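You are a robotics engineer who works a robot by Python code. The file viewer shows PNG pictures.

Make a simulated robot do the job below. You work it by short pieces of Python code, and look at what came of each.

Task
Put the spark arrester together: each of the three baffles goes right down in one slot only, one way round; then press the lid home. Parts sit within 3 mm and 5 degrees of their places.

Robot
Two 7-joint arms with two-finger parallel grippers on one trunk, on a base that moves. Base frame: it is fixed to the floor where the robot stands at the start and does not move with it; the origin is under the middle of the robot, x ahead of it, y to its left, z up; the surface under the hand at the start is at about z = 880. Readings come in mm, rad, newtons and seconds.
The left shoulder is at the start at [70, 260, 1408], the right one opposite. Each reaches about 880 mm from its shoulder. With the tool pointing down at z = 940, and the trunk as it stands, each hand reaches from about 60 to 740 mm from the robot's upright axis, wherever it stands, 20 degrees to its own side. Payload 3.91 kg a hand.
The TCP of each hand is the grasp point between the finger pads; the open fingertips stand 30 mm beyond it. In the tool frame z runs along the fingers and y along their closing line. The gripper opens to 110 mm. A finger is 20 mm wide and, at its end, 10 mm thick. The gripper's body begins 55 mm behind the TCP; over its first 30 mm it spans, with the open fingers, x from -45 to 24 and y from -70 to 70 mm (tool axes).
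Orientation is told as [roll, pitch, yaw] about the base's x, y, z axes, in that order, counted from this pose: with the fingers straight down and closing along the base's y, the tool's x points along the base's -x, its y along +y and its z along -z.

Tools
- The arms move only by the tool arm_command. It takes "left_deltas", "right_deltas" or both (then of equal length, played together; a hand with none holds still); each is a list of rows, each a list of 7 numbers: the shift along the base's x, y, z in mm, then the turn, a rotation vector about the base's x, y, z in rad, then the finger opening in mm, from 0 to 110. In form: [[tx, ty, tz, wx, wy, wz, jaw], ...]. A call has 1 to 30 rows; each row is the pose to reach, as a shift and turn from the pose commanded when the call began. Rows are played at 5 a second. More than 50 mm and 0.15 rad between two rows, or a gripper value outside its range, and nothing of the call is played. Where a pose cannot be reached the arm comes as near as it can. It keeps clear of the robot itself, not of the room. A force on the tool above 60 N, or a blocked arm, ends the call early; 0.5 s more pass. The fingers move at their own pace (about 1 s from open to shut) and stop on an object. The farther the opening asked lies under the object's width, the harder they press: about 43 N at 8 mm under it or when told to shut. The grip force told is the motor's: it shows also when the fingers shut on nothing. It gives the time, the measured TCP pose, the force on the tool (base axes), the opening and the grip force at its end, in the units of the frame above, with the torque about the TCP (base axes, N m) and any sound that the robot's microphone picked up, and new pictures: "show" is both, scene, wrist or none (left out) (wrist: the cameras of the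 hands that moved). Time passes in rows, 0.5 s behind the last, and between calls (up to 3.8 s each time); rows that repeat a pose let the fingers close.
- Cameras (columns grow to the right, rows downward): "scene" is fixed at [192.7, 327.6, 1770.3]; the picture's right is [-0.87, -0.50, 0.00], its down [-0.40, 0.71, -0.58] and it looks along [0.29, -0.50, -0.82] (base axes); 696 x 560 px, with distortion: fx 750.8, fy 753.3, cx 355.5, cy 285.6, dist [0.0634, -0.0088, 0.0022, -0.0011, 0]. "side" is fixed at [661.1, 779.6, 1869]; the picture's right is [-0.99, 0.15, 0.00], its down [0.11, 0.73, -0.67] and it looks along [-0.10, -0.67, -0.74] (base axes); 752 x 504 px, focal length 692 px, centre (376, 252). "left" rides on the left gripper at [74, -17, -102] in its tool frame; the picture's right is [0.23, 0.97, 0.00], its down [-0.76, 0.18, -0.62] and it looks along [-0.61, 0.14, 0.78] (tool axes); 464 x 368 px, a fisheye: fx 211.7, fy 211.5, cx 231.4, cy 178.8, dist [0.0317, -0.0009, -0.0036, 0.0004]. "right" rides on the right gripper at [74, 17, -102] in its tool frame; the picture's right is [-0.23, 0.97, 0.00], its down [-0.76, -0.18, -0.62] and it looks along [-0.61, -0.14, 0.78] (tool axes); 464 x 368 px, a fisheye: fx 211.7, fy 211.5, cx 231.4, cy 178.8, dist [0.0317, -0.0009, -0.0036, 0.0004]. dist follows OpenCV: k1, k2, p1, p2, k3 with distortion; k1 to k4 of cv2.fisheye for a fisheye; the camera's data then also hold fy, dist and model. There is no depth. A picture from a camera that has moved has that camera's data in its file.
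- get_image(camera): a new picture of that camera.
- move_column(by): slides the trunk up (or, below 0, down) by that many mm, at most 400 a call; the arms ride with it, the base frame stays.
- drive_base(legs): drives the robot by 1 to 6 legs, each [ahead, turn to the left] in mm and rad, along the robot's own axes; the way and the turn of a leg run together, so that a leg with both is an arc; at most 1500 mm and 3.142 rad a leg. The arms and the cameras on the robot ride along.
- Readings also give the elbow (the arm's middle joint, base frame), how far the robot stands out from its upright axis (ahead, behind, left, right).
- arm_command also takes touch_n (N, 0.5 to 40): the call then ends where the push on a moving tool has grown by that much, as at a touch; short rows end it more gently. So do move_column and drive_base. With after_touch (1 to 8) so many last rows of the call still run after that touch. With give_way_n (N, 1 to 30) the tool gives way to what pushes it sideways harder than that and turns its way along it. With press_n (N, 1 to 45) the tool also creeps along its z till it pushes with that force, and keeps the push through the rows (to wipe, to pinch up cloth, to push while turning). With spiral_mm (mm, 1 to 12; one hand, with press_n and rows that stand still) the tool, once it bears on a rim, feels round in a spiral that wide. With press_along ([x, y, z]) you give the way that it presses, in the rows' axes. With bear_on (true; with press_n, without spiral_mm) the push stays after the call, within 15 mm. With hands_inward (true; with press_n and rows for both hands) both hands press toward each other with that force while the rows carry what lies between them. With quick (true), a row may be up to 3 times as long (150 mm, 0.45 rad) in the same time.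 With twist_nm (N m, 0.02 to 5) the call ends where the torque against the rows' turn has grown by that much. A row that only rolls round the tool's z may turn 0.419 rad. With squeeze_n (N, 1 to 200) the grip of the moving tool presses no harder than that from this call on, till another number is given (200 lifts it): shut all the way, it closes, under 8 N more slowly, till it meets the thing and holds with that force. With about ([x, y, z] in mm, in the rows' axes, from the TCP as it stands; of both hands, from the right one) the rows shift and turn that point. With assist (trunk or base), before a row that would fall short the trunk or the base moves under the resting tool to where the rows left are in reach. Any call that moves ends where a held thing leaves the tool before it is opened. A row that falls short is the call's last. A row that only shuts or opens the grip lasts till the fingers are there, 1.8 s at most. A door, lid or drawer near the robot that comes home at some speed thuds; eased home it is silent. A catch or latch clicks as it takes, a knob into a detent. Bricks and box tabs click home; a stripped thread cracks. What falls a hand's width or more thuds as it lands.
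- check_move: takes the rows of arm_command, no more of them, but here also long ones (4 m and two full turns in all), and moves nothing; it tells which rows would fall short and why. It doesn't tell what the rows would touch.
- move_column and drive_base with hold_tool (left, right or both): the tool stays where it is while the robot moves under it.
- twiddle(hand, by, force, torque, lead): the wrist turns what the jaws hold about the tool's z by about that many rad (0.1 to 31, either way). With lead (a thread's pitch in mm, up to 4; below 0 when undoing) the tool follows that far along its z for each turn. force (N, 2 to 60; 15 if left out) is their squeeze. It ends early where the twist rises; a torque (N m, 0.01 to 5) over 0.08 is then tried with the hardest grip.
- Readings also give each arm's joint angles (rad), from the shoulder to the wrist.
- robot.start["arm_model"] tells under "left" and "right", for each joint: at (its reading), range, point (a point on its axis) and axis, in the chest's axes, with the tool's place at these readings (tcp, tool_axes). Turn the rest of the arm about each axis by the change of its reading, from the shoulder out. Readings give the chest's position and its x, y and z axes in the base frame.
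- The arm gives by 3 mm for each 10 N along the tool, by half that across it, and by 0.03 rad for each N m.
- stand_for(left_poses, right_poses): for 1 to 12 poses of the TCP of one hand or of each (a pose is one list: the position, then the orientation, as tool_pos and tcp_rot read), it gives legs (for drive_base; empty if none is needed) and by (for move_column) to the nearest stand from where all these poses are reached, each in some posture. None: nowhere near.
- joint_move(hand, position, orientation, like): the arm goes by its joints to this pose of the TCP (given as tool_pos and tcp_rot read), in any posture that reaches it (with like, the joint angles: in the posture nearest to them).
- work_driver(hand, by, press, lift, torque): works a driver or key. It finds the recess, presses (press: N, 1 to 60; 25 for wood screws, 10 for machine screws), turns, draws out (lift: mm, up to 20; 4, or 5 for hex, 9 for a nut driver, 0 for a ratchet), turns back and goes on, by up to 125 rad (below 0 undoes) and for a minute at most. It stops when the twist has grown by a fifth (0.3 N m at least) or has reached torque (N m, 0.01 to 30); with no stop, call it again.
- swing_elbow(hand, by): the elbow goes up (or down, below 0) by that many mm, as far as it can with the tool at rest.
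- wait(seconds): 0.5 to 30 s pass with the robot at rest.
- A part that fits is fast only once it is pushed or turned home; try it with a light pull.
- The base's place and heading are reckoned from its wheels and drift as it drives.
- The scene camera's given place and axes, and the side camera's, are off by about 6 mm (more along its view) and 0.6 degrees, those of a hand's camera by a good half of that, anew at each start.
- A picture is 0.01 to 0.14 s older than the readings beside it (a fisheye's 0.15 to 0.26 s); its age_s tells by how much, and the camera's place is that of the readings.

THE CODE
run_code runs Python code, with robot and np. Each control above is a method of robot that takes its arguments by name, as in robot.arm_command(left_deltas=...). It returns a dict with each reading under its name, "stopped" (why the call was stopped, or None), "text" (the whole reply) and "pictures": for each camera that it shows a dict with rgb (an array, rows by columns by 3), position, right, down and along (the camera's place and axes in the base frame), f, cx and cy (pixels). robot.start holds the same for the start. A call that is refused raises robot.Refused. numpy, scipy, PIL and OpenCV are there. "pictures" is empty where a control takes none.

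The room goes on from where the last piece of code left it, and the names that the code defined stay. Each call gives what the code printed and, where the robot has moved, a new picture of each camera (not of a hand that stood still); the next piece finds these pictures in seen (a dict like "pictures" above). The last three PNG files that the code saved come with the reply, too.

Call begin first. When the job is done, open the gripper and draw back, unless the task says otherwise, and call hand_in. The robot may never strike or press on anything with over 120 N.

Request:
begin()

```text
The code runs in /workdir/runs/start0.
t: 0.0
left_tool_pos: [551.1, 130.4, 1211.8]
left_tcp_rot: [0.0, 0.0, 0.0]
left_force: [0.1, 0.2, 0.6]
left_ft_torque: [0.04, 0.02, -0.01]
left_opening: 109.9
left_gripper_force: 0.0
left_joint angles: [1.822, 0.283, -1.754, 1.571, -1.459, 0.241, 2.848]
left_elbow: [431.6, 338.0, 1494.5]
right_tool_pos: [253.4, -190.7, 1000.0]
right_tcp_rot: [-0.002, 0.001, -0.002]
right_force: [0.4, 0.4, -0.5]
right_ft_torque: [0.04, 0.0, 0.02]
right_opening: 110.0
right_gripper_force: 0.1
right_joint angles: [1.323, 0.305, -2.091, 2.51, -1.408, -0.616, -2.494]
right_elbow: [423.2, -346.0, 1302.1]
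trunk travel left (down, up): [-918.0, 22.0]
robot x, y, heading: [-1.4, -1.6, 0.006]
stands out: [598.0, 284.0, 406.0, 431.0]
chest position: [0.9, -0.6, 1408.3]
chest axes: [[1.0, 0.0, -0.0002], [0.0, 1.0, 0.0], [0.0002, 0.0, 1.0]]
at 0 s; pictures: scene, right, left, side
```

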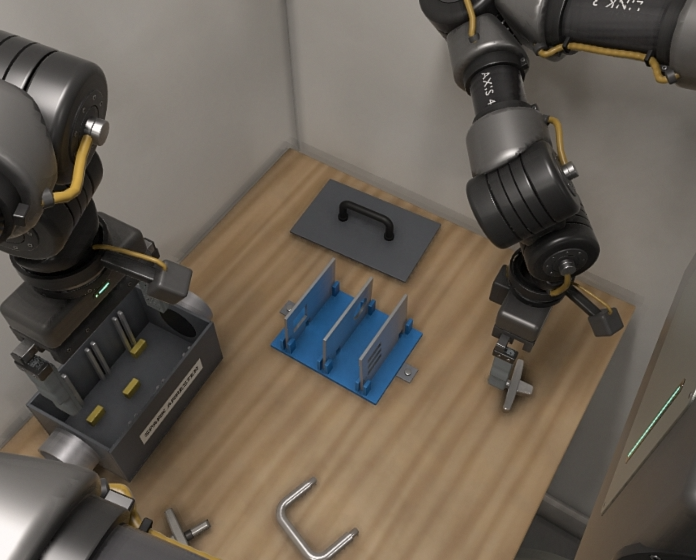

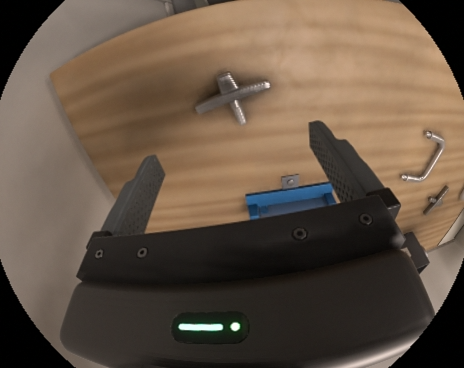

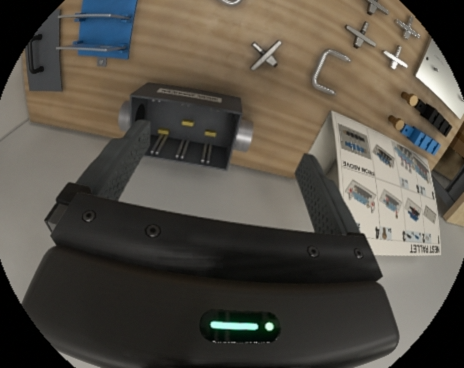

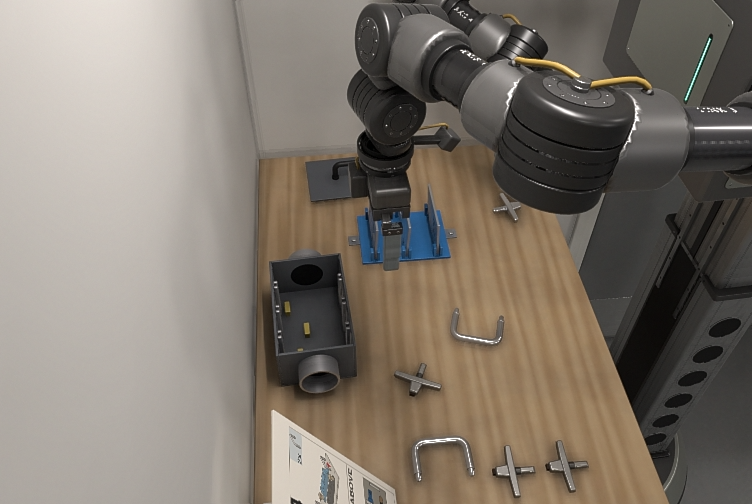

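```python
import cv2, os
from PIL import Image
print(robot.start.keys())
for k,v in robot.start['pictures'].items():
    print(k, {a:(b if a!='rgb' else b.shape) for a,b in v.items()})
print(robot.start['arm_model'])
def crop(p,x0,y0,x1,y1,s=4,name='c.png'):
    im=p['rgb'] if isinstance(p,dict) else p
    c=im[y0:y1,x0:x1]
    c=cv2.resize(c,None,fx=s,fy=s,interpolation=cv2.INTER_CUBIC)
    Image.fromarray(c).save(name)
P0=robot.start['pictures']
crop(P0['scene'],250,160,470,420,4,'a.png')
crop(P0['scene'],10,270,240,500,4,'b.png')
crop(P0['side'],250,150,480,410,4,'c.png')
```

```text
dict_keys(['stopped', 'text', 't', 'left_tool_pos', 'left_tcp_rot', 'left_force', 'left_ft_torque', 'left_opening', 'left_gripper_force', 'left_joint angles', 'left_elbow', 'right_tool_pos', 'right_tcp_rot', 'right_force', 'right_ft_torque', 'right_opening', 'right_gripper_force', 'right_joint angles', 'right_elbow', 'trunk travel left (down, up)', 'robot x, y, heading', 'stands out', 'chest position', 'chest axes', 'pictures', 'arm_model'])
scene {'position': array([ 192.7,  327.6, 1770.3]), 'right': array([-0.8686, -0.4955,  0.    ]), 'down': array([-0.4045,  0.7091, -0.5776]), 'along': array([ 0.2862, -0.5017, -0.8163]), 'f': 750.8, 'cx': 355.5, 'cy': 285.6, 'fy': 753.3, 'dist': array([ 0.0634, -0.0088,  0.0022, -0.0011,  0.    ]), 'model': 'radial', 'age_s': 0.087, 'rgb': (560, 696, 3)}
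right {'position': array([ 178.9, -172.3, 1102.3]), 'right': array([ 2.272e-01,  9.739e-01, -3.000e-04]), 'down': array([ 0.7603, -0.1771,  0.6249]), 'along': array([ 0.6086, -0.1422, -0.7806]), 'f': 211.7, 'cx': 231.4, 'cy': 178.8, 'fy': 211.5, 'dist': array([ 0.0317, -0.0009, -0.0036,  0.0004]), 'model': 'fisheye', 'age_s': 0.242, 'rgb': (368, 464, 3)}
left {'position': array([ 477.8,  114.4, 1313.9]), 'right': array([-0.2269,  0.974 , -0.0014]), 'down': array([0.7609, 0.1781, 0.624 ]), 'along': array([ 0.6079,  0.1406, -0.7815]), 'f': 211.7, 'cx': 231.4, 'cy': 178.8, 'fy': 211.5, 'dist': array([ 0.0317, -0.0009, -0.0036,  0.0004]), 'model': 'fisheye', 'age_s': 0.216, 'rgb': (368, 464, 3)}
side {'position': array([ 661.1,  779.6, 1869. ]), 'right': array([-0.9893,  0.1458,  0.    ]), 'down': array([ 0.1078,  0.7318, -0.6729]), 'along': array([-0.0981, -0.6657, -0.7397]), 'f': 692.4, 'cx': 376.0, 'cy': 252.0, 'age_s': 0.079, 'rgb': (504, 752, 3)}
{'left': {'at': [1.8216, 0.28344, -1.75318, 1.5701, -1.45997, 0.24068, 2.84873], 'range': [[-1.15192, 2.96706], [-0.40143, 2.56563], [-2.56563, 2.56563], [0.03491, 2.51327], [-1.46608, 1.46608], [-2.00713, 2.00713], [-3.00197, 3.00197]], 'point': [[69.7, 187.8, 0.1], [69.7, 260.2, 0.1], [175.3, 291.9, 27.1], [431.3, 336.7, 87.0], [532.6, 126.4, 69.5], [550.3, 131.7, -5.8], [550.3, 131.7, -60.8]], 'axis': [[0.0, -1.0, 0.0], [-0.2483, 0.0, 0.9687], [-0.93, -0.2797, -0.2384], [0.195, 0.1742, -0.9652], [-0.9298, -0.2804, -0.2385], [-0.2887, 0.9574, -0.0002], [-0.0002, 0.0001, 1.0]], 'slides': [False, False, False, False, False, False, False], 'tcp': [550.3, 131.7, -195.8], 'tool_axes': [[-1.0, 0.0001, -0.0002], [0.0001, 1.0, -0.0001], [0.0002, -0.0001, -1.0]]}, 'right': {'at': [1.32279, 0.30456, -2.09038, 2.50996, -1.40813, -0.61575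, -2.4946], 'range': [[-1.15192, 2.96706], [-0.40143, 2.56563], [-2.56563, 2.56563], [0.03491, 2.51327], [-1.46608, 1.46608], [-2.00713, 2.00713], [-3.00197, 3.00197]], 'point': [[69.7, -187.8, 0.1], [69.7, -260.1, 0.1], [174.7, -294.2, -26.5], [423.7, -347.9, -105.3], [288.6, -163.1, -154.2], [252.9, -190.1, -217.4], [252.9, -190.2, -272.4]], 'axis': [[0.0, -1.0, 0.0], [-0.2452, 0.0, -0.9695], [0.9248, -0.2999, -0.234], [0.3572, 0.4737, 0.805], [0.6514, 0.4912, -0.5782], [-0.6026, 0.798, -0.001], [0.0, -0.0012, -1.0]], 'slides': [False, False, False, False, False, False, False], 'tcp': [252.9, -190.4, -407.4], 'tool_axes': [[-1.0, 0.0003, 0.0], [0.0003, 1.0, -0.0012], [0.0, -0.0012, -1.0]]}}
at 0 s; pictures: a.png, b.png, c.png
```

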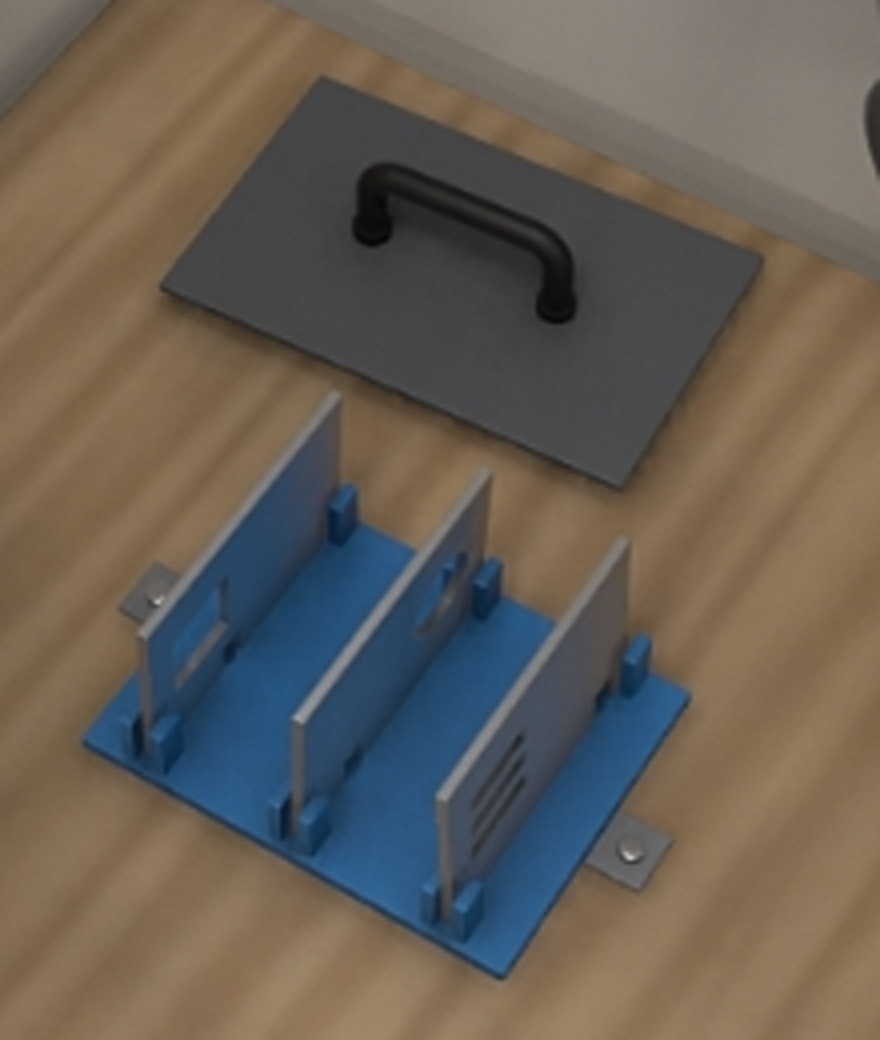

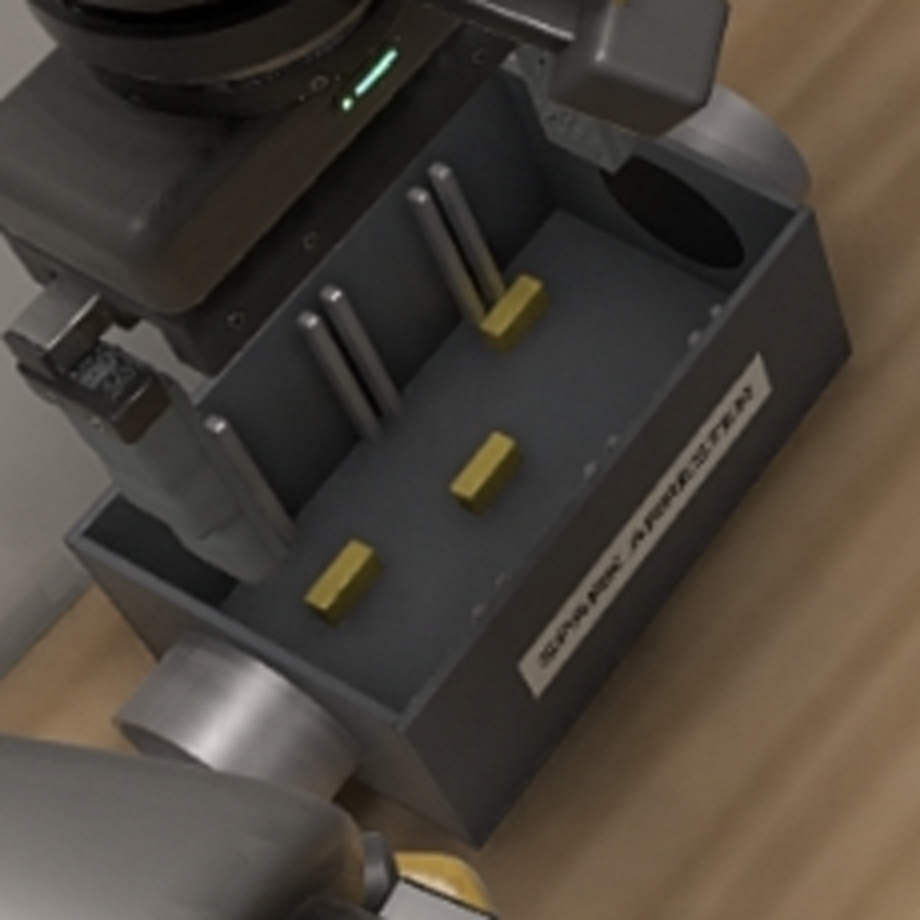

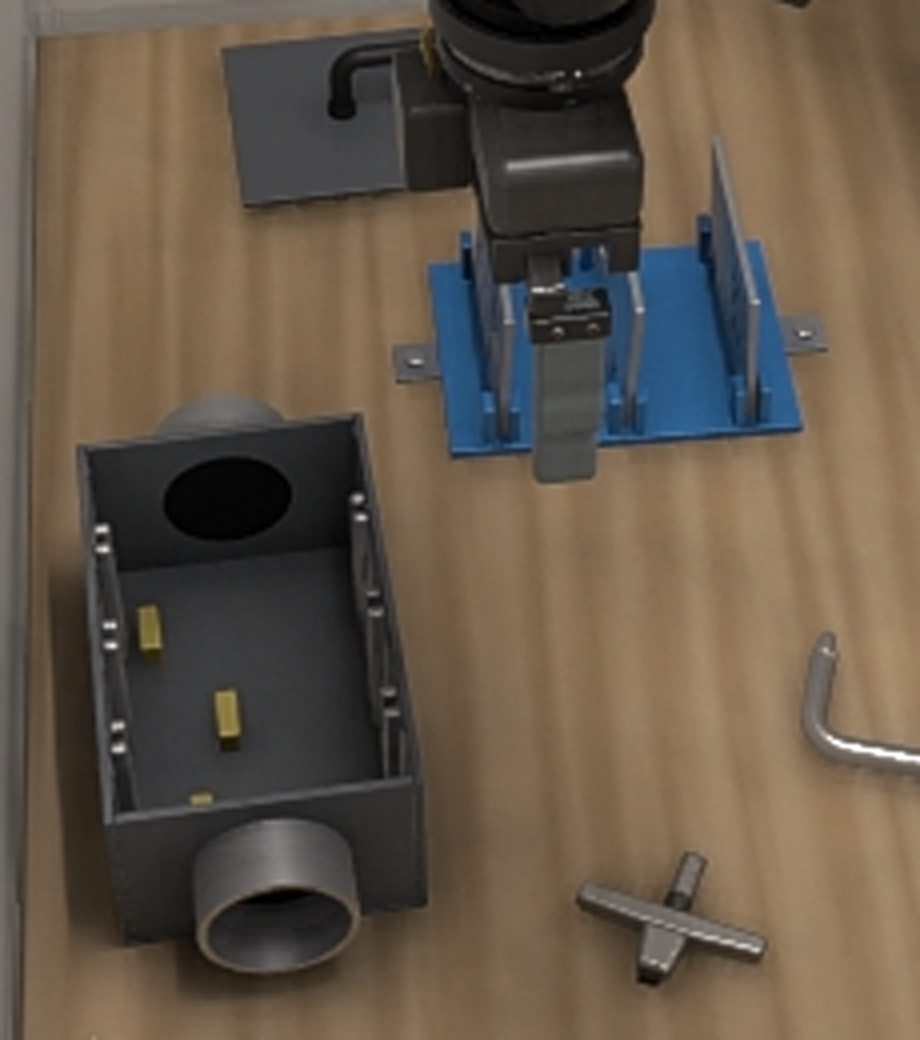

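```python
from scipy.spatial.transform import Rotation as Rot
from scipy.optimize import least_squares
def camR(p): return np.array([p['right'],p['down'],p['along']],float)
def proj(p,X):
    X=np.atleast_2d(np.array(X,float))
    c=(X-np.array(p['position']))@camR(p).T
    fx=p['f']; fy=p.get('fy',fx); m=p.get('model')
    if m=='fisheye':
        r=np.hypot(c[:,0],c[:,1]); th=np.arctan2(r,c[:,2]); k=p['dist']
        td=th*(1+k[0]*th**2+k[1]*th**4+k[2]*th**6+k[3]*th**8)
        s=td/np.maximum(r,1e-9); x=c[:,0]*s; y=c[:,1]*s
    else:
        x=c[:,0]/c[:,2]; y=c[:,1]/c[:,2]
        if m=='radial':
            k1,k2,p1,p2,k3=p['dist']; r2=x*x+y*y; a=1+k1*r2+k2*r2**2+k3*r2**3
            x,y=x*a+2*p1*x*y+p2*(r2+2*x*x), y*a+p1*(r2+2*y*y)+2*p2*x*y
    return np.c_[fx*x+p['cx'],fy*y+p['cy']]
def ray(p,u,v):
    fx=p['f']; fy=p.get('fy',fx); m=p.get('model')
    x=(u-p['cx'])/fx; y=(v-p['cy'])/fy
    if m=='fisheye':
        td=np.hypot(x,y); k=p['dist']; th=td
        for _ in range(30): th=td/(1+k[0]*th**2+k[1]*th**4+k[2]*th**6+k[3]*th**8)
        d=np.array([x/max(td,1e-9)*np.sin(th),y/max(td,1e-9)*np.sin(th),np.cos(th)])
    else:
        if m=='radial':
            K=np.array([[fx,0,p['cx']],[0,fy,p['cy']],[0,0,1]])
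            x,y=cv2.undistortPoints(np.array([[[u,v]]],float),K,np.array(p['dist']))[0,0]
        d=np.array([x,y,1.]); d/=np.linalg.norm(d)
    return camR(p).T@d
def atz(p,u,v,z):
    d=ray(p,u,v); o=np.array(p['position']); return o+d*(z-o[2])/d[2]
def tri(obs):
    A=np.zeros((3,3)); b=np.zeros(3)
    for p,u,v in obs:
        d=ray(p,u,v); M=np.eye(3)-np.outer(d,d); A+=M; b+=M@np.array(p['position'])
    X=np.linalg.solve(A,b)
    return X,[np.round(proj(p,X)[0]-[u,v],1) for p,u,v in obs]
np.set_printoptions(precision=2,suppress=True,linewidth=160)
S=P0['scene'];D=P0['side']
def a(u,v): return (S,250+(u+.5)/4-.5,160+(v+.5)/4-.5)
def b(u,v): return (S,10+(u+.5)/4-.5,270+(v+.5)/4-.5)
def c(u,v): return (D,250+(u+.5)/4-.5,150+(v+.5)/4-.5)
print('box top near-right',tri([b(805,205),c(358,414)]))
print('box top near-left',tri([b(403,722),c(420,780)]))
print('box top far-left',tri([b(68,540),c(108,820)]))
print('box bot near-left',tri([b(478,848),c(428,903)]))
print('key1',tri([b(513,303),c(149,627)]))
print('key2',tri([b(484,463),c(227,712)]))
print('rack',tri([a(503,975),c(802,428)]),tri([a(85,742),c(451,455)]),tri([a(690,694),c(760,242)]))
print('baf near',tri([a(443,797),c(755,300)]),tri([a(625,540),c(717,138)]))
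print('baf mid',tri([a(298,718),c(639,308)]))
print('baf far',tri([a(143,633),c(509,320)]))
print('lid',tri([a(162,287),c(246,205)]),tri([a(322,76),c(222,48)]))
for q in [a(162,287),a(322,76),a(764,259),a(622,487)]: print(atz(*q,890))
```

```text
box top near-right (array([604.72, -27.32, 975.66]), [array([-0.5, -2.7]), array([1.3, 1.5])])
box top near-left (array([601.67, 165.06, 973.24]), [array([-0.5, -3.1]), array([1.6, 1.6])])
box top far-left (array([722.08, 168.17, 974.8 ]), [array([-0.6, -3.9]), array([2. , 2.2])])
box bot near-left (array([600.03, 167.15, 886.86]), [array([-0.6, -3.5]), array([1.8, 1.8])])
key1 (array([704.7 ,  18.65, 901.8 ]), [array([-0.6, -3. ]), array([1.5, 1.7])])
key2 (array([674.25,  69.93, 902.23]), [array([-0.6, -3.2]), array([1.6, 1.8])])
rack (array([390.6 , -69.83, 885.37]), [array([-0.6, -2.6]), array([1.3, 1.2])]) (array([558.  , -77.04, 884.25]), [array([-0.6, -3.1]), array([1.5, 1.7])]) (array([ 385.16, -193.55,  888.59]), [array([-0.6, -2.5]), array([1.2, 1.2])])
baf near (array([417.38, -76.61, 968.53]), [array([-0.7, -3.2]), array([1.5, 1.6])]) (array([ 412.9 , -189.47,  966.53]), [array([-0.5, -2.5]), array([1.1, 1.2])])
baf mid (array([470.55, -78.78, 968.75]), [array([-0.7, -3.3]), array([1.6, 1.7])])
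baf far (array([530.  , -81.87, 967.02]), [array([-0.6, -3. ]), array([1.4, 1.6])])
lid (array([ 640.01, -255.13,  890.64]), [array([-0.5, -2.7]), array([1.2, 1.6])]) (array([ 642.6 , -377.87,  891.8 ]), [array([-0.5, -2.8]), array([1.2, 1.7])])
[ 636.84 -251.46  890.  ]
[ 639.77 -374.46  890.  ]
[ 445.15 -376.63  890.  ]
[ 442.87 -255.36  890.  ]
at 0 s; pictures: none, as the robot has not moved
```

```python
print('table corners',atz(S,292,149,880),atz(S,635,305,880),atz(S,520,555,880),atz(S,2,445,880))
print('side',atz(D,259,160,880),atz(D,254,480,880),atz(D,665,500,880),atz(D,560,240,880))
h=np.pi/2
def tr(**k):
    try:
        r=robot.stand_for(**k); print(r['text'] if isinstance(r,dict) else r)
    except Exception as e: print('ERR',e)
tr(left_poses=[[415,-133,955,0,0,-h],[472,-133,955,0,0,h],[530,-137,955,0,0,h],[662,20,955,0,0,0],[662,120,955,0,0,0],[662,20,1060,0,0,0],[662,120,1060,0,0,0]])
tr(right_poses=[[415,-133,955,0,0,-h],[472,-133,955,0,0,h],[530,-137,955,0,0,h],[662,20,955,0,0,0],[662,120,955,0,0,0],[662,20,1060,0,0,0],[662,120,1060,0,0,0],[540,-315,920,0,0,0],[662,70,1010,0,0,h]])
tr(right_poses=[[540,-315,920,0,0,0],[662,70,1010,0,0,h]])
tr(right_poses=[[540,-315,920,0,0,0],[662,70,1010,0,0,-h]])
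tr(left_poses=[[540,-315,920,0,0,0],[662,70,1010,0,0,-h]])
crop(P0['left'],300,90,464,270,6,'a.png')
```

```text
table corners [ 734.02 -408.32  880.  ] [ 144.5  -386.98  880.  ] [153.51  14.59 880.  ] [767.11 208.21 880.  ]
side [ 744.36 -418.18  880.  ] [776.03 316.2  880.  ] [184.7  433.97 880.  ] [168.16 -89.31 880.  ]
legs: [[75.0, 0.0], [0.0, -0.262]]
by: 0.0
legs: [[0.0, 0.785], [212.1, 0.0], [0.0, -0.785]]
by: 0.0
legs: [[0.0, 0.464], [167.7, 0.0], [0.0, -0.464]]
by: 0.0
legs: [[0.0, 0.464], [167.7, 0.0], [0.0, -0.464]]
by: 0.0
legs: [[0.0, -1.047]]
by: -100.0
at 0 s; pictures: scene, side, a.png
```

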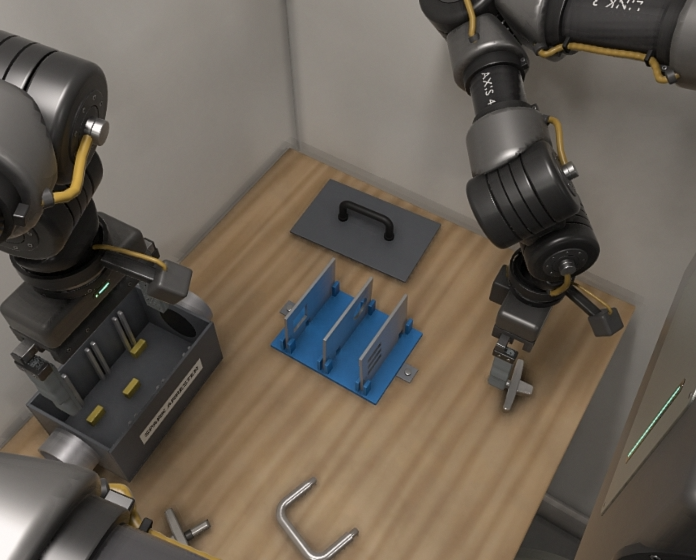

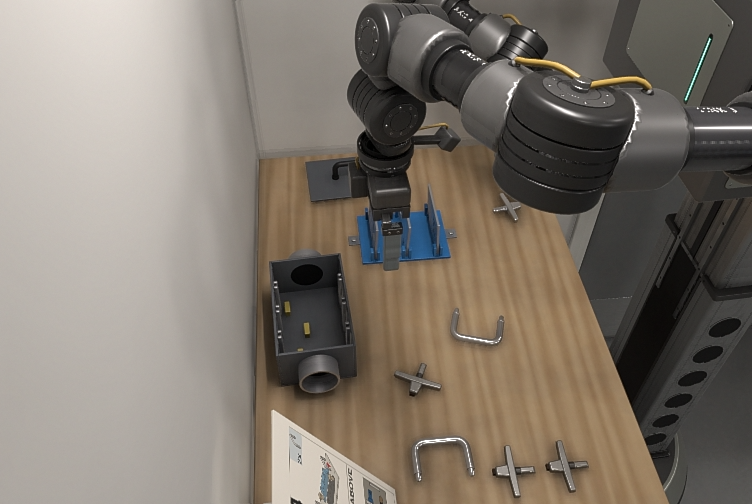

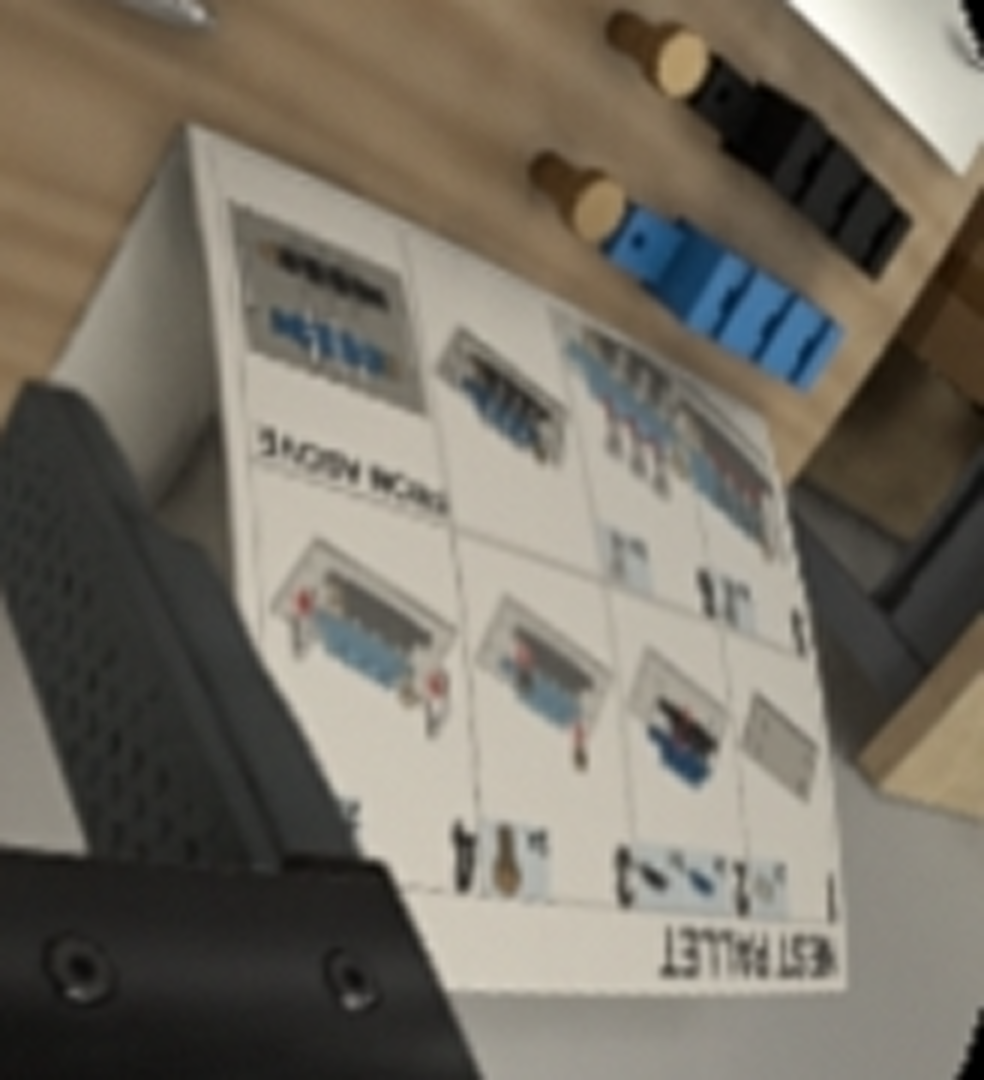

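```python
AM=robot.start['arm_model']
R0=np.diag([-1.,1,-1])
def toolR(rpy): return Rot.from_euler('xyz',rpy).as_matrix()@R0
def fk(hand,q,full=False):
    m=AM[hand]; R=np.eye(3); t=np.zeros(3); pts=[]
    for i in range(7):
        p=np.array(m['point'][i]); ax=np.array(m['axis'][i]); pts.append(R@p+t)
        Ri=Rot.from_rotvec(ax/np.linalg.norm(ax)*(q[i]-m['at'][i])).as_matrix()
        t=R@(p-Ri@p)+t; R=R@Ri
    out=(R@np.array(m['tcp'])+t, R@np.array(m['tool_axes']).T)
    return out+(pts,) if full else out
def ik(hand,pos,rpy,base=(0,0,0,1408),q0=None,n=6):
    Rb=Rot.from_euler('z',base[2]).as_matrix(); p=Rb.T@(np.array(pos)-[base[0],base[1],base[3]]); Rt=Rb.T@toolR(rpy)
    rg=np.array(AM[hand]['range']); mid=rg.mean(1); hw=(rg[:,1]-rg[:,0])/2
    def f(q):
        t,R=fk(hand,q); return np.r_[t-p,200*Rot.from_matrix(R@Rt.T).as_rotvec(),0.3*((q-mid)/hw)**3]
    best=None; rs=np.random.RandomState(0)
    for i in range(n):
        s=np.array(q0 if q0 is not None else AM[hand]['at']) if i==0 else mid+hw*rs.uniform(-.8,.8,7)
        r=least_squares(f,np.clip(s,rg[:,0]+.02,rg[:,1]-.02),bounds=(rg[:,0]+.01,rg[:,1]-.01),max_nfev=60)
        if best is None or r.cost<best.cost: best=r
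    return best.x,np.linalg.norm(best.fun[:6])
import time
t0=time.time()
for base in [(0,0,0,1408),(0,0,0,1290),(0,0,-.3,1290)]:
    print(base)
    for P in [[415,-133,955,0,0,-h],[415,-133,955,0,0,h],[530,-137,955,0,0,-h],[530,-137,955,0,0,h],[662,20,955,0,0,0],[662,120,955,0,0,0],[662,20,1060,0,0,0]]:
        q,e=ik('left',P[:3],P[3:],base,n=3); print(P,q,round(e,1))
print(time.time()-t0)
```

```text
(0, 0, 0, 1408)
[415, -133, 955, 0, 0, -1.5707963267948966] [ 1.23 -0.39 -1.84  1.05 -1.3  -0.2   1.45] 0.0
[415, -133, 955, 0, 0, 1.5707963267948966] [ 0.42 -0.37 -0.95  1.27  0.54 -1.84  2.04] 0.0
[530, -137, 955, 0, 0, -1.5707963267948966] [ 0.9  -0.39 -0.7   0.57 -1.13 -1.19  0.29] 20.7
[530, -137, 955, 0, 0, 1.5707963267948966] [ 0.9  -0.39 -0.7   0.57 -1.13 -1.19 -2.85] 20.7
[662, 20, 955, 0, 0, 0] [ 1.32 -0.35 -2.56  0.33 -0.83  0.67  2.67] 19.1
[662, 120, 955, 0, 0, 0] [ 1.35 -0.19 -2.55  0.41 -0.85  0.69  2.55] 0.0
[662, 20, 1060, 0, 0, 0] [ 1.53 -0.36 -2.56  0.43 -0.97  0.82  2.65] 1.9
(0, 0, 0, 1290)
[415, -133, 955, 0, 0, -1.5707963267948966] [ 1.64 -0.39 -1.94  1.38 -1.19  0.14  1.78] 0.0
[415, -133, 955, 0, 0, 1.5707963267948966] [ 1.64 -0.39 -1.94  1.38 -1.2   0.14 -1.36] 0.0
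[530, -137, 955, 0, 0, -1.5707963267948966] [ 1.47 -0.39 -1.7   0.8  -1.38 -0.01  1.19] 14.7
[530, -137, 955, 0, 0, 1.5707963267948966] [ 1.47 -0.39 -1.7   0.8  -1.38 -0.01 -1.95] 14.6
[662, 20, 955, 0, 0, 0] [ 1.56 -0.36 -2.56  0.44 -0.98  0.84  2.65] 0.6
[662, 120, 955, 0, 0, 0] [ 1.57 -0.05 -2.06  0.67 -1.25  0.38  2.35] 0.0
[662, 20, 1060, 0, 0, 0] [ 1.79 -0.33 -2.47  0.61 -1.08  0.9   2.65] 0.0
(0, 0, -0.3, 1290)
[415, -133, 955, 0, 0, -1.5707963267948966] [ 1.7  -0.07 -2.01  1.75 -1.11  0.05  2.1 ] 0.0
[415, -133, 955, 0, 0, 1.5707963267948966] [ 1.62 -0.04 -1.9   1.73 -1.24 -0.   -1.08] 0.0
[530, -137, 955, 0, 0, -1.5707963267948966] [ 1.67 -0.03 -2.05  1.35 -1.12  0.2   1.7 ] 0.0
[530, -137, 955, 0, 0, 1.5707963267948966] [ 1.65 -0.02 -2.01  1.34 -1.16  0.18 -1.46] 0.0
[662, 20, 955, 0, 0, 0] [ 1.6   0.3  -1.94  1.14 -1.25  0.17  2.73] 0.0
[662, 120, 955, 0, 0, 0] [ 1.63  0.54 -1.99  1.34 -1.21  0.14  2.68] 0.0
[662, 20, 1060, 0, 0, 0] [ 1.85  0.29 -2.08  1.26 -1.24  0.39  2.83] 0.0
9.665140867233276
at 0 s; pictures: none, as the robot has not moved
```

```python
# wall corner
def planeline(p,u1,v1,u2,v2):
    n=np.cross(ray(p,u1,v1),ray(p,u2,v2)); return n/np.linalg.norm(n), np.array(p['position'])
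n1,o1=planeline(S,297,145,287,30); n2,o2=planeline(D,257,150,235,3)
print(n1,n2)
for z in (900,1100):
    print(np.linalg.solve([n1[:2],n2[:2]],[n1@o1-n1[2]*z,n2@o2-n2[2]*z]))
for base in [(0,0,.3,1300),(0,0,.45,1300),(0,0,.45,1400)]:
    print(base)
    Rb=Rot.from_euler('z',base[2]).as_matrix()
    for P in [[415,-133,955,0,0,-h],[415,-133,955,0,0,h],[530,-137,955,0,0,-h],[530,-137,955,0,0,h],[662,20,955,0,0,0],[662,120,955,0,0,0],[662,120,1060,0,0,0],[540,-315,920,0,0,0],[662,70,1010,0,0,h],[662,70,1010,0,0,-h]]:
        q,e=ik('right',P[:3],P[3:],base,n=1); el=Rb@fk('right',q,True)[2][3]+[0,0,base[3]]; print(np.round(P,1),q,round(e,1),el)
```

```text
[-0.81 -0.58 -0.  ] [-1.   -0.06 -0.01]
[ 746.67 -441.13]
[ 744.55 -438.71]
(0, 0, 0.3, 1300)
[ 415.  -133.   955.     0.     0.    -1.6] [ 1.7   0.61 -2.15  2.36 -1.12 -0.28 -1.19] 0.0 [ 510.98 -319.92 1324.35]
[ 415.  -133.   955.     0.     0.     1.6] [ 1.57 -0.14 -2.56  2.5  -1.46 -0.78 -2.99] 109.6 [ 477.71  -49.72 1274.3 ]
[ 530.  -137.   955.     0.     0.    -1.6] [ 1.67  0.7  -2.05  1.96 -1.16 -0.08 -1.62] 0.0 [ 503.04 -348.39 1317.78]
[ 530.  -137.   955.     0.     0.     1.6] [ 1.71 -0.02 -2.56  2.5  -1.46 -0.84 -2.99] 155.1 [ 497.74  -93.84 1325.51]
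[662  20 955   0   0   0] [ 1.81  0.08 -2.56  1.3  -0.65  0.41 -2.99] 25.3 [ 504.54 -130.71 1365.76]
[662 120 955   0   0   0] [ 1.73 -0.13 -2.56  0.99 -0.66  0.58 -2.99] 20.2 [ 480.15  -55.66 1333.38]
[ 662  120 1060    0    0    0] [ 1.93 -0.12 -2.56  1.07 -0.69  0.74 -2.99] 13.9 [ 467.12  -61.44 1408.15]
[ 540 -315  920    0    0    0] [ 1.85  0.78 -2.56  2.09 -1.01 -0.33 -2.99] 79.8 [ 484.02 -387.3  1352.41]
[ 662.    70.  1010.     0.     0.     1.6] [ 1.87 -0.27 -2.56  2.12 -1.31 -0.82 -2.99] 239.5 [ 444.58  -11.65 1381.94]
[ 662.    70.  1010.     0.     0.    -1.6] [ 1.68  0.03 -2.07  0.89 -1.24  0.39 -1.95] 0.0 [ 500.74 -102.68 1328.41]
(0, 0, 0.45, 1300)
[ 415.  -133.   955.     0.     0.    -1.6] [ 1.7   0.79 -2.21  2.49 -1.15 -0.37 -1.1 ] 0.0 [ 541.19 -305.77 1317.83]
[ 415.  -133.   955.     0.     0.     1.6] [ 1.51  0.   -2.56  2.5  -1.46 -0.74 -2.99] 108.7 [ 507.87  -26.05 1252.14]
[ 530.  -137.   955.     0.     0.    -1.6] [ 1.69  0.92 -2.08  2.1  -1.17 -0.14 -1.56] 0.0 [ 525.64 -350.77 1315.51]
[ 530.  -137.   955.     0.     0.     1.6] [ 1.66  0.14 -2.56  2.5  -1.46 -0.79 -2.99] 144.4 [ 532.3   -73.38 1308.88]
[662  20 955   0   0   0] [ 1.85  0.3  -2.56  1.46 -0.69  0.31 -2.99] 19.5 [ 540.8  -131.85 1376.19]
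[662 120 955   0   0   0] [ 1.77  0.07 -2.56  1.16 -0.68  0.51 -2.99] 7.5 [ 518.69  -48.77 1350.78]
[ 662  120 1060    0    0    0] [ 1.98  0.08 -2.56  1.25 -0.73  0.65 -2.99] 4.3 [ 503.39  -60.29 1427.62]
[ 540 -315  920    0    0    0] [ 1.86  1.03 -2.56  2.2  -1.12 -0.42 -2.99] 79.2 [ 500.21 -398.05 1335.56]
[ 662.    70.  1010.     0.     0.     1.6] [ 1.82 -0.06 -2.56  2.25 -1.45 -0.9  -2.99] 219.6 [ 492.94   -6.09 1367.13]
[ 662.    70.  1010.     0.     0.    -1.6] [ 1.73  0.32 -2.04  1.22 -1.22  0.28 -1.78] 0.0 [ 545.43 -128.04 1342.82]
(0, 0, 0.45, 1400)
[ 415.  -133.   955.     0.     0.    -1.6] [ 1.3   0.82 -2.05  2.25 -1.12 -0.55 -1.35] 0.0 [ 525.81 -322.59 1312.9 ]
[ 415.  -133.   955.     0.     0.     1.6] [ 1.39  0.08 -2.56  2.5  -1.46 -0.91 -2.99] 93.6 [ 513.4   -56.42 1308.  ]
[ 530.  -137.   955.     0.     0.    -1.6] [ 1.34  0.89 -1.93  1.9  -1.1  -0.31 -1.74] 0.0 [ 521.34 -344.67 1329.52]
[ 530.  -137.   955.     0.     0.     1.6] [ 1.49  0.19 -2.56  2.4  -1.46 -0.92 -2.99] 156.8 [ 534.44  -91.97 1344.81]
[662  20 955   0   0   0] [ 1.63  0.26 -2.56  1.3  -0.63  0.23 -2.99] 27.8 [ 544.6  -113.51 1394.82]
[662 120 955   0   0   0] [ 1.56  0.05 -2.56  1.01 -0.63  0.41 -2.99] 18.4 [ 516.68  -39.45 1369.11]
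[ 662  120 1060    0    0    0] [ 1.78  0.07 -2.56  1.17 -0.69  0.52 -2.99] 7.1 [ 518.33  -49.3  1454.67]
[ 540 -315  920    0    0    0] [ 1.55  0.88 -2.56  1.96 -0.92 -0.5  -2.99] 90.0 [ 526.93 -345.18 1369.37]
[ 662.    70.  1010.     0.     0.     1.6] [ 1.62 -0.05 -2.56  2.07 -1.46 -0.94 -2.99] 224.0 [ 499.55   -5.52 1394.1 ]
[ 662.    70.  1010.     0.     0.    -1.6] [ 1.51  0.29 -1.99  1.05 -1.16  0.16 -1.88] 0.0 [ 543.24 -115.17 1363.78]
at 0 s; pictures: none, as the robot has not moved
```

```python
for base in [(70,0,0,1300),(70,0,-.1,1300),(0,0,-.15,1300)]:
    print(base)
    Rb=Rot.from_euler('z',base[2]).as_matrix()
    for hd,P in [('left',[415,-133,955,0,0,-h]),('left',[530,-137,955,0,0,-h]),('left',[530,-137,1060,0,0,-h]),('left',[662,20,955,0,0,0]),('left',[662,120,955,0,0,0]),('left',[662,20,1060,0,0,0]),('right',[540,-315,920,0,0,-2*h]),('right',[662,70,1010,0,0,-h])]:
        q,e=ik(hd,P[:3],P[3:],base,n=2); el=Rb@fk(hd,q,True)[2][3]+[base[0],0,base[3]]; print(hd,np.round(P,1),q,round(e,1),el)
im=D['rgb'].copy()
for z in (300,600,880,1100,1300):
    pts=proj(D,[[0,0,z],[100,0,z],[0,100,z]])
    cv2.line(im,tuple(pts[0].astype(int)),tuple(pts[1].astype(int)),(255,0,0),1);cv2.line(im,tuple(pts[0].astype(int)),tuple(pts[2].astype(int)),(0,255,0),1)
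crop((np.clip((im/255.)**.6*255,0,255)).astype(np.uint8),500,0,752,504,2,'a.png')
```

```text
(70, 0, 0, 1300)
left [ 415.  -133.   955.     0.     0.    -1.6] [ 1.49 -0.39 -1.78  1.55 -1.38 -0.07  1.94] 0.0 [ 476.37   87.77 1267.24]
left [ 530.  -137.   955.     0.     0.    -1.6] [ 1.46 -0.39 -1.73  1.05 -1.42 -0.03  1.45] 0.0 [ 475.19   87.47 1258.02]
left [ 530.  -137.  1060.     0.     0.    -1.6] [ 1.86 -0.39 -1.92  1.27 -1.21  0.39  1.69] 0.0 [ 467.2    88.8  1386.83]
left [662  20 955   0   0   0] [ 1.57 -0.1  -1.95  0.99 -1.25  0.2   2.7 ] 0.0 [ 513.14  192.9  1286.87]
left [662 120 955   0   0   0] [ 1.6   0.16 -1.97  1.25 -1.2   0.15  2.69] 0.0 [ 518.15  290.78 1299.47]
left [ 662   20 1060    0    0    0] [ 1.8  -0.08 -1.97  1.12 -1.28  0.38  2.79] 0.0 [ 507.67  200.06 1371.81]
right [ 540.  -315.   920.     0.     0.    -3.1] [ 1.58  0.75 -2.04  1.87 -1.12 -0.12 -0.48] 0.0 [ 436.2  -497.   1290.05]
right [ 662.    70.  1010.     0.     0.    -1.6] [ 1.72 -0.39 -2.23  0.79 -1.11  0.59 -1.87] 1.0 [ 479.2   -93.17 1331.87]
(70, 0, -0.1, 1300)
left [ 415.  -133.   955.     0.     0.    -1.6] [ 1.64 -0.33 -1.95  1.69 -1.16  0.02  2.12] 0.0 [ 496.44   66.66 1314.16]
left [ 530.  -137.   955.     0.     0.    -1.6] [ 1.59 -0.28 -1.92  1.29 -1.23  0.11  1.68] 0.0 [ 506.71   85.84 1295.14]
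left [ 530.  -137.  1060.     0.     0.    -1.6] [ 1.88 -0.27 -1.95  1.43 -1.15  0.36  1.82] 0.0 [ 494.35   90.55 1399.39]
left [662  20 955   0   0   0] [ 1.58  0.07 -1.94  1.19 -1.23  0.14  2.82] 0.0 [ 542.73  210.94 1293.47]
left [662 120 955   0   0   0] [ 1.61  0.32 -1.96  1.41 -1.2   0.09  2.77] 0.0 [ 541.2   305.57 1302.02]
left [ 662   20 1060    0    0    0] [ 1.83  0.07 -2.01  1.32 -1.23  0.35  2.92] 0.0 [ 533.56  215.23 1385.04]
right [ 540.  -315.   920.     0.     0.    -3.1] [ 1.59  0.6  -2.04  1.77 -1.11 -0.07 -0.52] 0.0 [ 421.67 -487.17 1291.77]
right [ 662.    70.  1010.     0.     0.    -1.6] [ 1.65 -0.39 -1.97  0.78 -1.21  0.34 -2.01] 25.2 [ 467.42 -129.63 1316.21]
(0, 0, -0.15, 1300)
left [ 415.  -133.   955.     0.     0.    -1.6] [ 1.65 -0.23 -1.99  1.56 -1.14  0.08  1.94] 0.0 [ 448.4    79.9  1316.57]
left [ 530.  -137.   955.     0.     0.    -1.6] [ 1.58 -0.25 -1.98  1.04 -1.22  0.22  1.48] 0.0 [ 445.53   73.53 1292.77]
left [ 530.  -137.  1060.     0.     0.    -1.6] [ 1.83 -0.23 -1.98  1.17 -1.23  0.41  1.57] 0.0 [ 440.28   81.78 1379.86]
left [662  20 955   0   0   0] [ 1.55 -0.01 -2.    0.76 -1.25  0.29  2.54] 0.0 [ 476.86  159.97 1280.06]
left [662 120 955   0   0   0] [ 1.59  0.27 -1.98  1.06 -1.22  0.21  2.54] 0.0 [ 487.03  263.98 1293.06]
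left [ 662   20 1060    0    0    0] [ 1.79  0.02 -2.1   0.94 -1.26  0.48  2.66] 0.0 [ 473.82  170.79 1366.46]
right [ 540.  -315.   920.     0.     0.    -3.1] [ 1.57  0.4  -2.04  1.38 -1.11  0.09 -0.72] 0.0 [ 367.88 -440.36 1287.5 ]
right [ 662.    70.  1010.     0.     0.    -1.6] [ 1.67 -0.39 -2.13  0.73 -0.93  0.44 -1.97] 67.3 [ 391.09 -151.58 1318.18]
at 0 s; pictures: a.png
```

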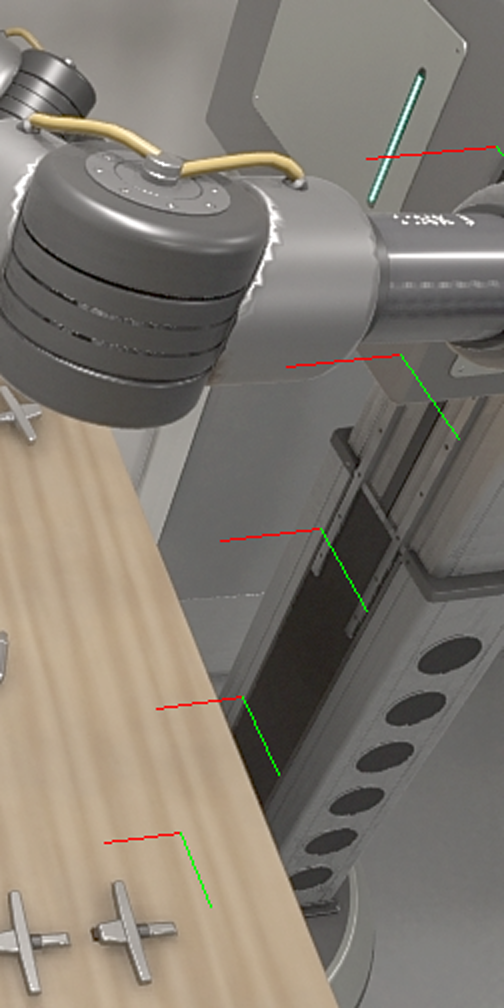

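```python
qs=[1.6,0.4,-2.,1.5,-1.2,0.1,0]
for base in [(70,150,0,1340),(50,120,.15,1340),(70,220,0,1340),(30,200,.1,1340)]:
    print(base)
    Rb=Rot.from_euler('z',base[2]).as_matrix()
    for P,q7 in [([415,-133,955,0,0,-h],-1),([530,-137,955,0,0,-3*h],1.5),([662,20,955,0,0,0],-2.7),([662,120,955,0,0,0],-2.7),([662,20,1060,0,0,0],-2.7),([662,120,1060,0,0,0],-2.7),([540,-315,920,0,0,-2*h],0),([662,70,1010,0,0,-h],-1.5)]:
        q,e=ik('right',P[:3],P[3:],base,q0=qs[:6]+[q7],n=1); el=Rb@fk('right',q,True)[2][3]+[base[0],base[1],base[3]]; print(np.round(P,1),q,round(e,1),el)
```

```text
(70, 150, 0, 1340)
[ 415.  -133.   955.     0.     0.    -1.6] [ 1.55  0.74 -2.13  2.32 -1.14 -0.39 -1.65] 0.0 [ 436.41 -345.93 1318.27]
[ 530.  -137.   955.     0.     0.    -4.7] [ 1.57  0.69 -2.05  1.91 -1.12 -0.15  1.19] 0.0 [ 449.27 -329.45 1326.54]
[662  20 955   0   0   0] [ 1.79 -0.02 -2.56  1.48 -0.62  0.21 -2.99] 48.0 [ 514.02  -86.03 1398.73]
[662 120 955   0   0   0] [ 1.75 -0.21 -2.56  1.27 -0.59  0.38 -2.99] 27.2 [ 505.26  -16.25 1381.22]
[ 662   20 1060    0    0    0] [ 2.03  0.   -2.56  1.58 -0.6   0.38 -2.99] 37.8 [ 490.97  -94.57 1483.29]
[ 662  120 1060    0    0    0] [ 1.98 -0.2  -2.56  1.36 -0.55  0.56 -2.99] 13.0 [ 487.22  -19.63 1463.31]
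[ 540.  -315.   920.     0.     0.    -3.1] [ 1.4   1.02 -1.88  1.6  -1.11 -0.1  -1.  ] 0.0 [ 358.11 -416.92 1292.25]
[ 662.    70.  1010.     0.     0.    -1.6] [ 1.68  0.04 -2.1   1.23 -1.1   0.27 -1.91] 0.0 [ 518.23  -98.69 1366.87]
(50, 120, 0.15, 1340)
[ 415.  -133.   955.     0.     0.    -1.6] [ 1.54  0.82 -2.14  2.38 -1.15 -0.43 -1.52] 0.0 [ 469.14 -342.47 1314.3 ]
[ 530.  -137.   955.     0.     0.    -4.7] [ 1.56  0.82 -2.04  1.99 -1.13 -0.19  1.28] 0.0 [ 472.07 -339.09 1323.37]
[662  20 955   0   0   0] [ 1.79  0.11 -2.56  1.51 -0.65  0.2  -2.99] 40.3 [ 531.91  -96.73 1397.26]
[662 120 955   0   0   0] [ 1.75 -0.08 -2.56  1.29 -0.61  0.37 -2.99] 20.2 [ 520.94  -23.45 1379.9 ]
[ 662   20 1060    0    0    0] [ 2.02  0.14 -2.56  1.62 -0.65  0.35 -2.99] 32.0 [ 509.86 -110.18 1481.17]
[ 662  120 1060    0    0    0] [ 1.97 -0.07 -2.56  1.39 -0.6   0.53 -2.99] 8.9 [ 504.12  -30.99 1462.65]
[ 540.  -315.   920.     0.     0.    -3.1] [ 1.32  1.18 -1.81  1.7  -1.12 -0.15 -0.93] 0.0 [ 370.72 -437.27 1291.32]
[ 662.    70.  1010.     0.     0.    -1.6] [ 1.69  0.18 -2.11  1.3  -1.1   0.25 -1.84] 0.0 [ 535.9  -109.92 1369.78]
(70, 220, 0, 1340)
[ 415.  -133.   955.     0.     0.    -1.6] [ 1.52  1.   -2.06  2.27 -1.17 -0.35 -1.93] 0.0 [ 367.03 -343.02 1313.76]
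[ 530.  -137.   955.     0.     0.    -4.7] [ 1.56  0.86 -2.02  1.87 -1.13 -0.14  0.98] 0.0 [ 407.87 -308.3  1323.15]
[662  20 955   0   0   0] [ 1.81  0.1  -2.56  1.58 -0.68  0.11 -2.99] 67.5 [ 513.34  -61.93 1403.76]
[662 120 955   0   0   0] [ 1.78 -0.07 -2.56  1.42 -0.61  0.26 -2.99] 40.7 [ 512.73    4.46 1394.88]
[ 662   20 1060    0    0    0] [ 2.04  0.13 -2.56  1.69 -0.67  0.26 -2.99] 59.5 [ 487.71  -72.99 1488.22]
[ 662  120 1060    0    0    0] [ 2.02 -0.05 -2.56  1.53 -0.57  0.43 -2.99] 29.3 [ 491.01   -2.79 1479.12]
[ 540.  -315.   920.     0.     0.    -3.1] [ 1.37  1.09 -1.84  1.43 -1.11 -0.03 -1.23] 0.0 [ 335.73 -361.53 1291.23]
[ 662.    70.  1010.     0.     0.    -1.6] [ 1.7   0.2  -2.11  1.35 -1.09  0.23 -1.97] 0.0 [ 514.55  -90.86 1372.45]
(30, 200, 0.1, 1340)
[ 415.  -133.   955.     0.     0.    -1.6] [ 1.51  1.05 -2.03  2.24 -1.17 -0.33 -1.91] 0.0 [ 367.47 -343.02 1313.44]
[ 530.  -137.   955.     0.     0.    -4.7] [ 1.55  0.91 -2.    1.82 -1.14 -0.12  0.99] 0.0 [ 405.53 -307.36 1321.98]
[662  20 955   0   0   0] [ 1.79  0.18 -2.56  1.52 -0.69  0.13 -2.99] 71.0 [ 500.37  -66.69 1397.13]
[662 120 955   0   0   0] [ 1.76  0.01 -2.56  1.36 -0.62  0.28 -2.99] 45.9 [ 498.53   -0.54 1387.19]
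[ 662   20 1060    0    0    0] [ 2.02  0.21 -2.56  1.64 -0.71  0.26 -2.99] 64.3 [ 477.45  -80.77 1479.04]
[ 662  120 1060    0    0    0] [ 1.99  0.03 -2.56  1.47 -0.62  0.43 -2.99] 36.4 [ 479.87  -10.42 1469.38]
[ 540.  -315.   920.     0.     0.    -3.1] [ 1.34  1.14 -1.81  1.4  -1.11 -0.02 -1.2 ] 0.0 [ 336.   -363.82 1290.94]
[ 662.    70.  1010.     0.     0.    -1.6] [ 1.69  0.25 -2.13  1.25 -1.1   0.27 -2.01] 0.0 [ 502.64  -83.29 1367.95]
at 0 s; pictures: none, as the robot has not moved
```

```python
print('sheet',atz(P0['left'],331,111,880),atz(P0['left'],428,159,880))
ST={'r':robot.start}
def upd(r): ST['r']=r; return r
def pose(hand):
    r=ST['r']; return np.array(r[hand+'_tool_pos'],float), toolR(r[hand+'_tcp_rot'])
def brief(r,hand=None):
    for hd in ([hand] if hand else ['left','right']):
        print(hd,'pos',np.array(r[hd+'_tool_pos']),'rot',list(r[hd+'_tcp_rot']),'F',np.array(r[hd+'_force']),'T',np.array(r[hd+'_ft_torque']),'op',r[hd+'_opening'],r[hd+'_gripper_force'],'\n   q',np.array(r[hd+'_joint angles']),'el',np.array(r[hd+'_elbow']))
    ex=[l for l in r['text'].split('\n') if not l.startswith(('left_','right_','t:','trunk','robot x','stands','chest'))]
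    print('   t',r['t'],'stopped',r['stopped'],'chest',r['chest position'],ex)
JAW={'left':110,'right':110}
def mkrows(d,w,jaw,step=30,astep=.12,hold=0):
    d=np.array(d,float); w=np.array(w,float)
    n=int(max(1,np.ceil(np.linalg.norm(d)/step),np.ceil(np.linalg.norm(w)/astep)))
    rows=[list(d*(i+1)/n)+list(w*(i+1)/n)+[jaw] for i in range(n)]
    return [[float(x) for x in r] for r in rows+[rows[-1]]*hold]
def rel(hand,d=(0,0,0),w=(0,0,0),jaw=None,step=30,astep=.12,hold=1,quiet=False,**k):
    if jaw is not None: JAW[hand]=jaw
    r=upd(robot.arm_command(**{hand+'_deltas':mkrows(d,w,JAW[hand],step,astep,hold)},**k))
    if not quiet: brief(r,hand)
    return r
def delta(hand,pos=None,rpy=None):
    p,R=pose(hand)
    d=np.zeros(3) if pos is None else np.array(pos,float)-p
    w=np.zeros(3) if rpy is None else Rot.from_matrix(toolR(rpy)@R.T).as_rotvec()
    return d,w
def go(hand,pos=None,rpy=None,**k):
    return rel(hand,*delta(hand,pos,rpy),**k)
def chk(hand,pos=None,rpy=None,d=None,w=None):
    if d is None: d,w=delta(hand,pos,rpy)
    print(robot.check_move(**{hand+'_deltas':mkrows(d,w,JAW[hand])})['text'])
chk('left',[470,200,1230]); chk('right',[300,-190,1100])
go('right',[300,-190,1100]); go('left',[470,200,1230])
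```

```text
sheet [572.2  367.58 880.  ] [587.27 801.53 880.  ]
left hand would fall short: row 4 (row 4: joint 5, 7 at its end (1 is at the shoulder); short by 19.0 mm and 0.0 rad; the last pose is in reach with the trunk moved by -100.0 mm; with assist the robot looks for a place from which the rows are in reach)
right hand would fall short: row 2, 3, 4 (row 2: joint 3, 4 at its end (1 is at the shoulder); short by 28.0 mm and 0.0 rad; the last pose is in reach with the trunk moved by -300.0 mm; with assist the robot looks for a place from which the rows are in reach)
right pos [ 265.4 -189.8 1023.7] rot [0.001, 0.005, 0.0] F [-0.7 -0.2 -0.5] T [-0.06  0.01 -0.04] op 110.0 0.0 
   q [ 1.73  0.06 -2.56  2.53 -0.74 -0.61 -2.61] el [ 446.5 -265.  1435.9]
   t 1.3 stopped None chest [0.8, 0.6, 1399.4] ['right hand out of reach, approached as far as the arm can: row 2 (row 2: joint 3, 4 at its end (1 is at the shoulder); short by 28.0 mm and 0.0 rad)', "right joints allow a turn about the tool's z of: [5.585, -0.349]"]
left pos [ 485.2  190.4 1226.7] rot [-0.007, 0.002, -0.01] F [0.  0.4 0. ] T [ 0.03  0.03 -0.01] op 109.9 0.0 
   q [ 1.89  0.5  -1.75  1.95 -1.44  0.26  3.01] el [ 403.1  416.6 1513.7]
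   t 2.5 stopped None chest [-0.3, 0.3, 1409.0] ['left hand out of reach, approached as far as the arm can: row 4 (row 4: joint 5, 7 at its end (1 is at the shoulder); short by 19.0 mm and 0.0 rad)', "left joints allow a turn about the tool's z of: [6.109, 0.0]"]
at 2 s; pictures: scene, right, left, side
```

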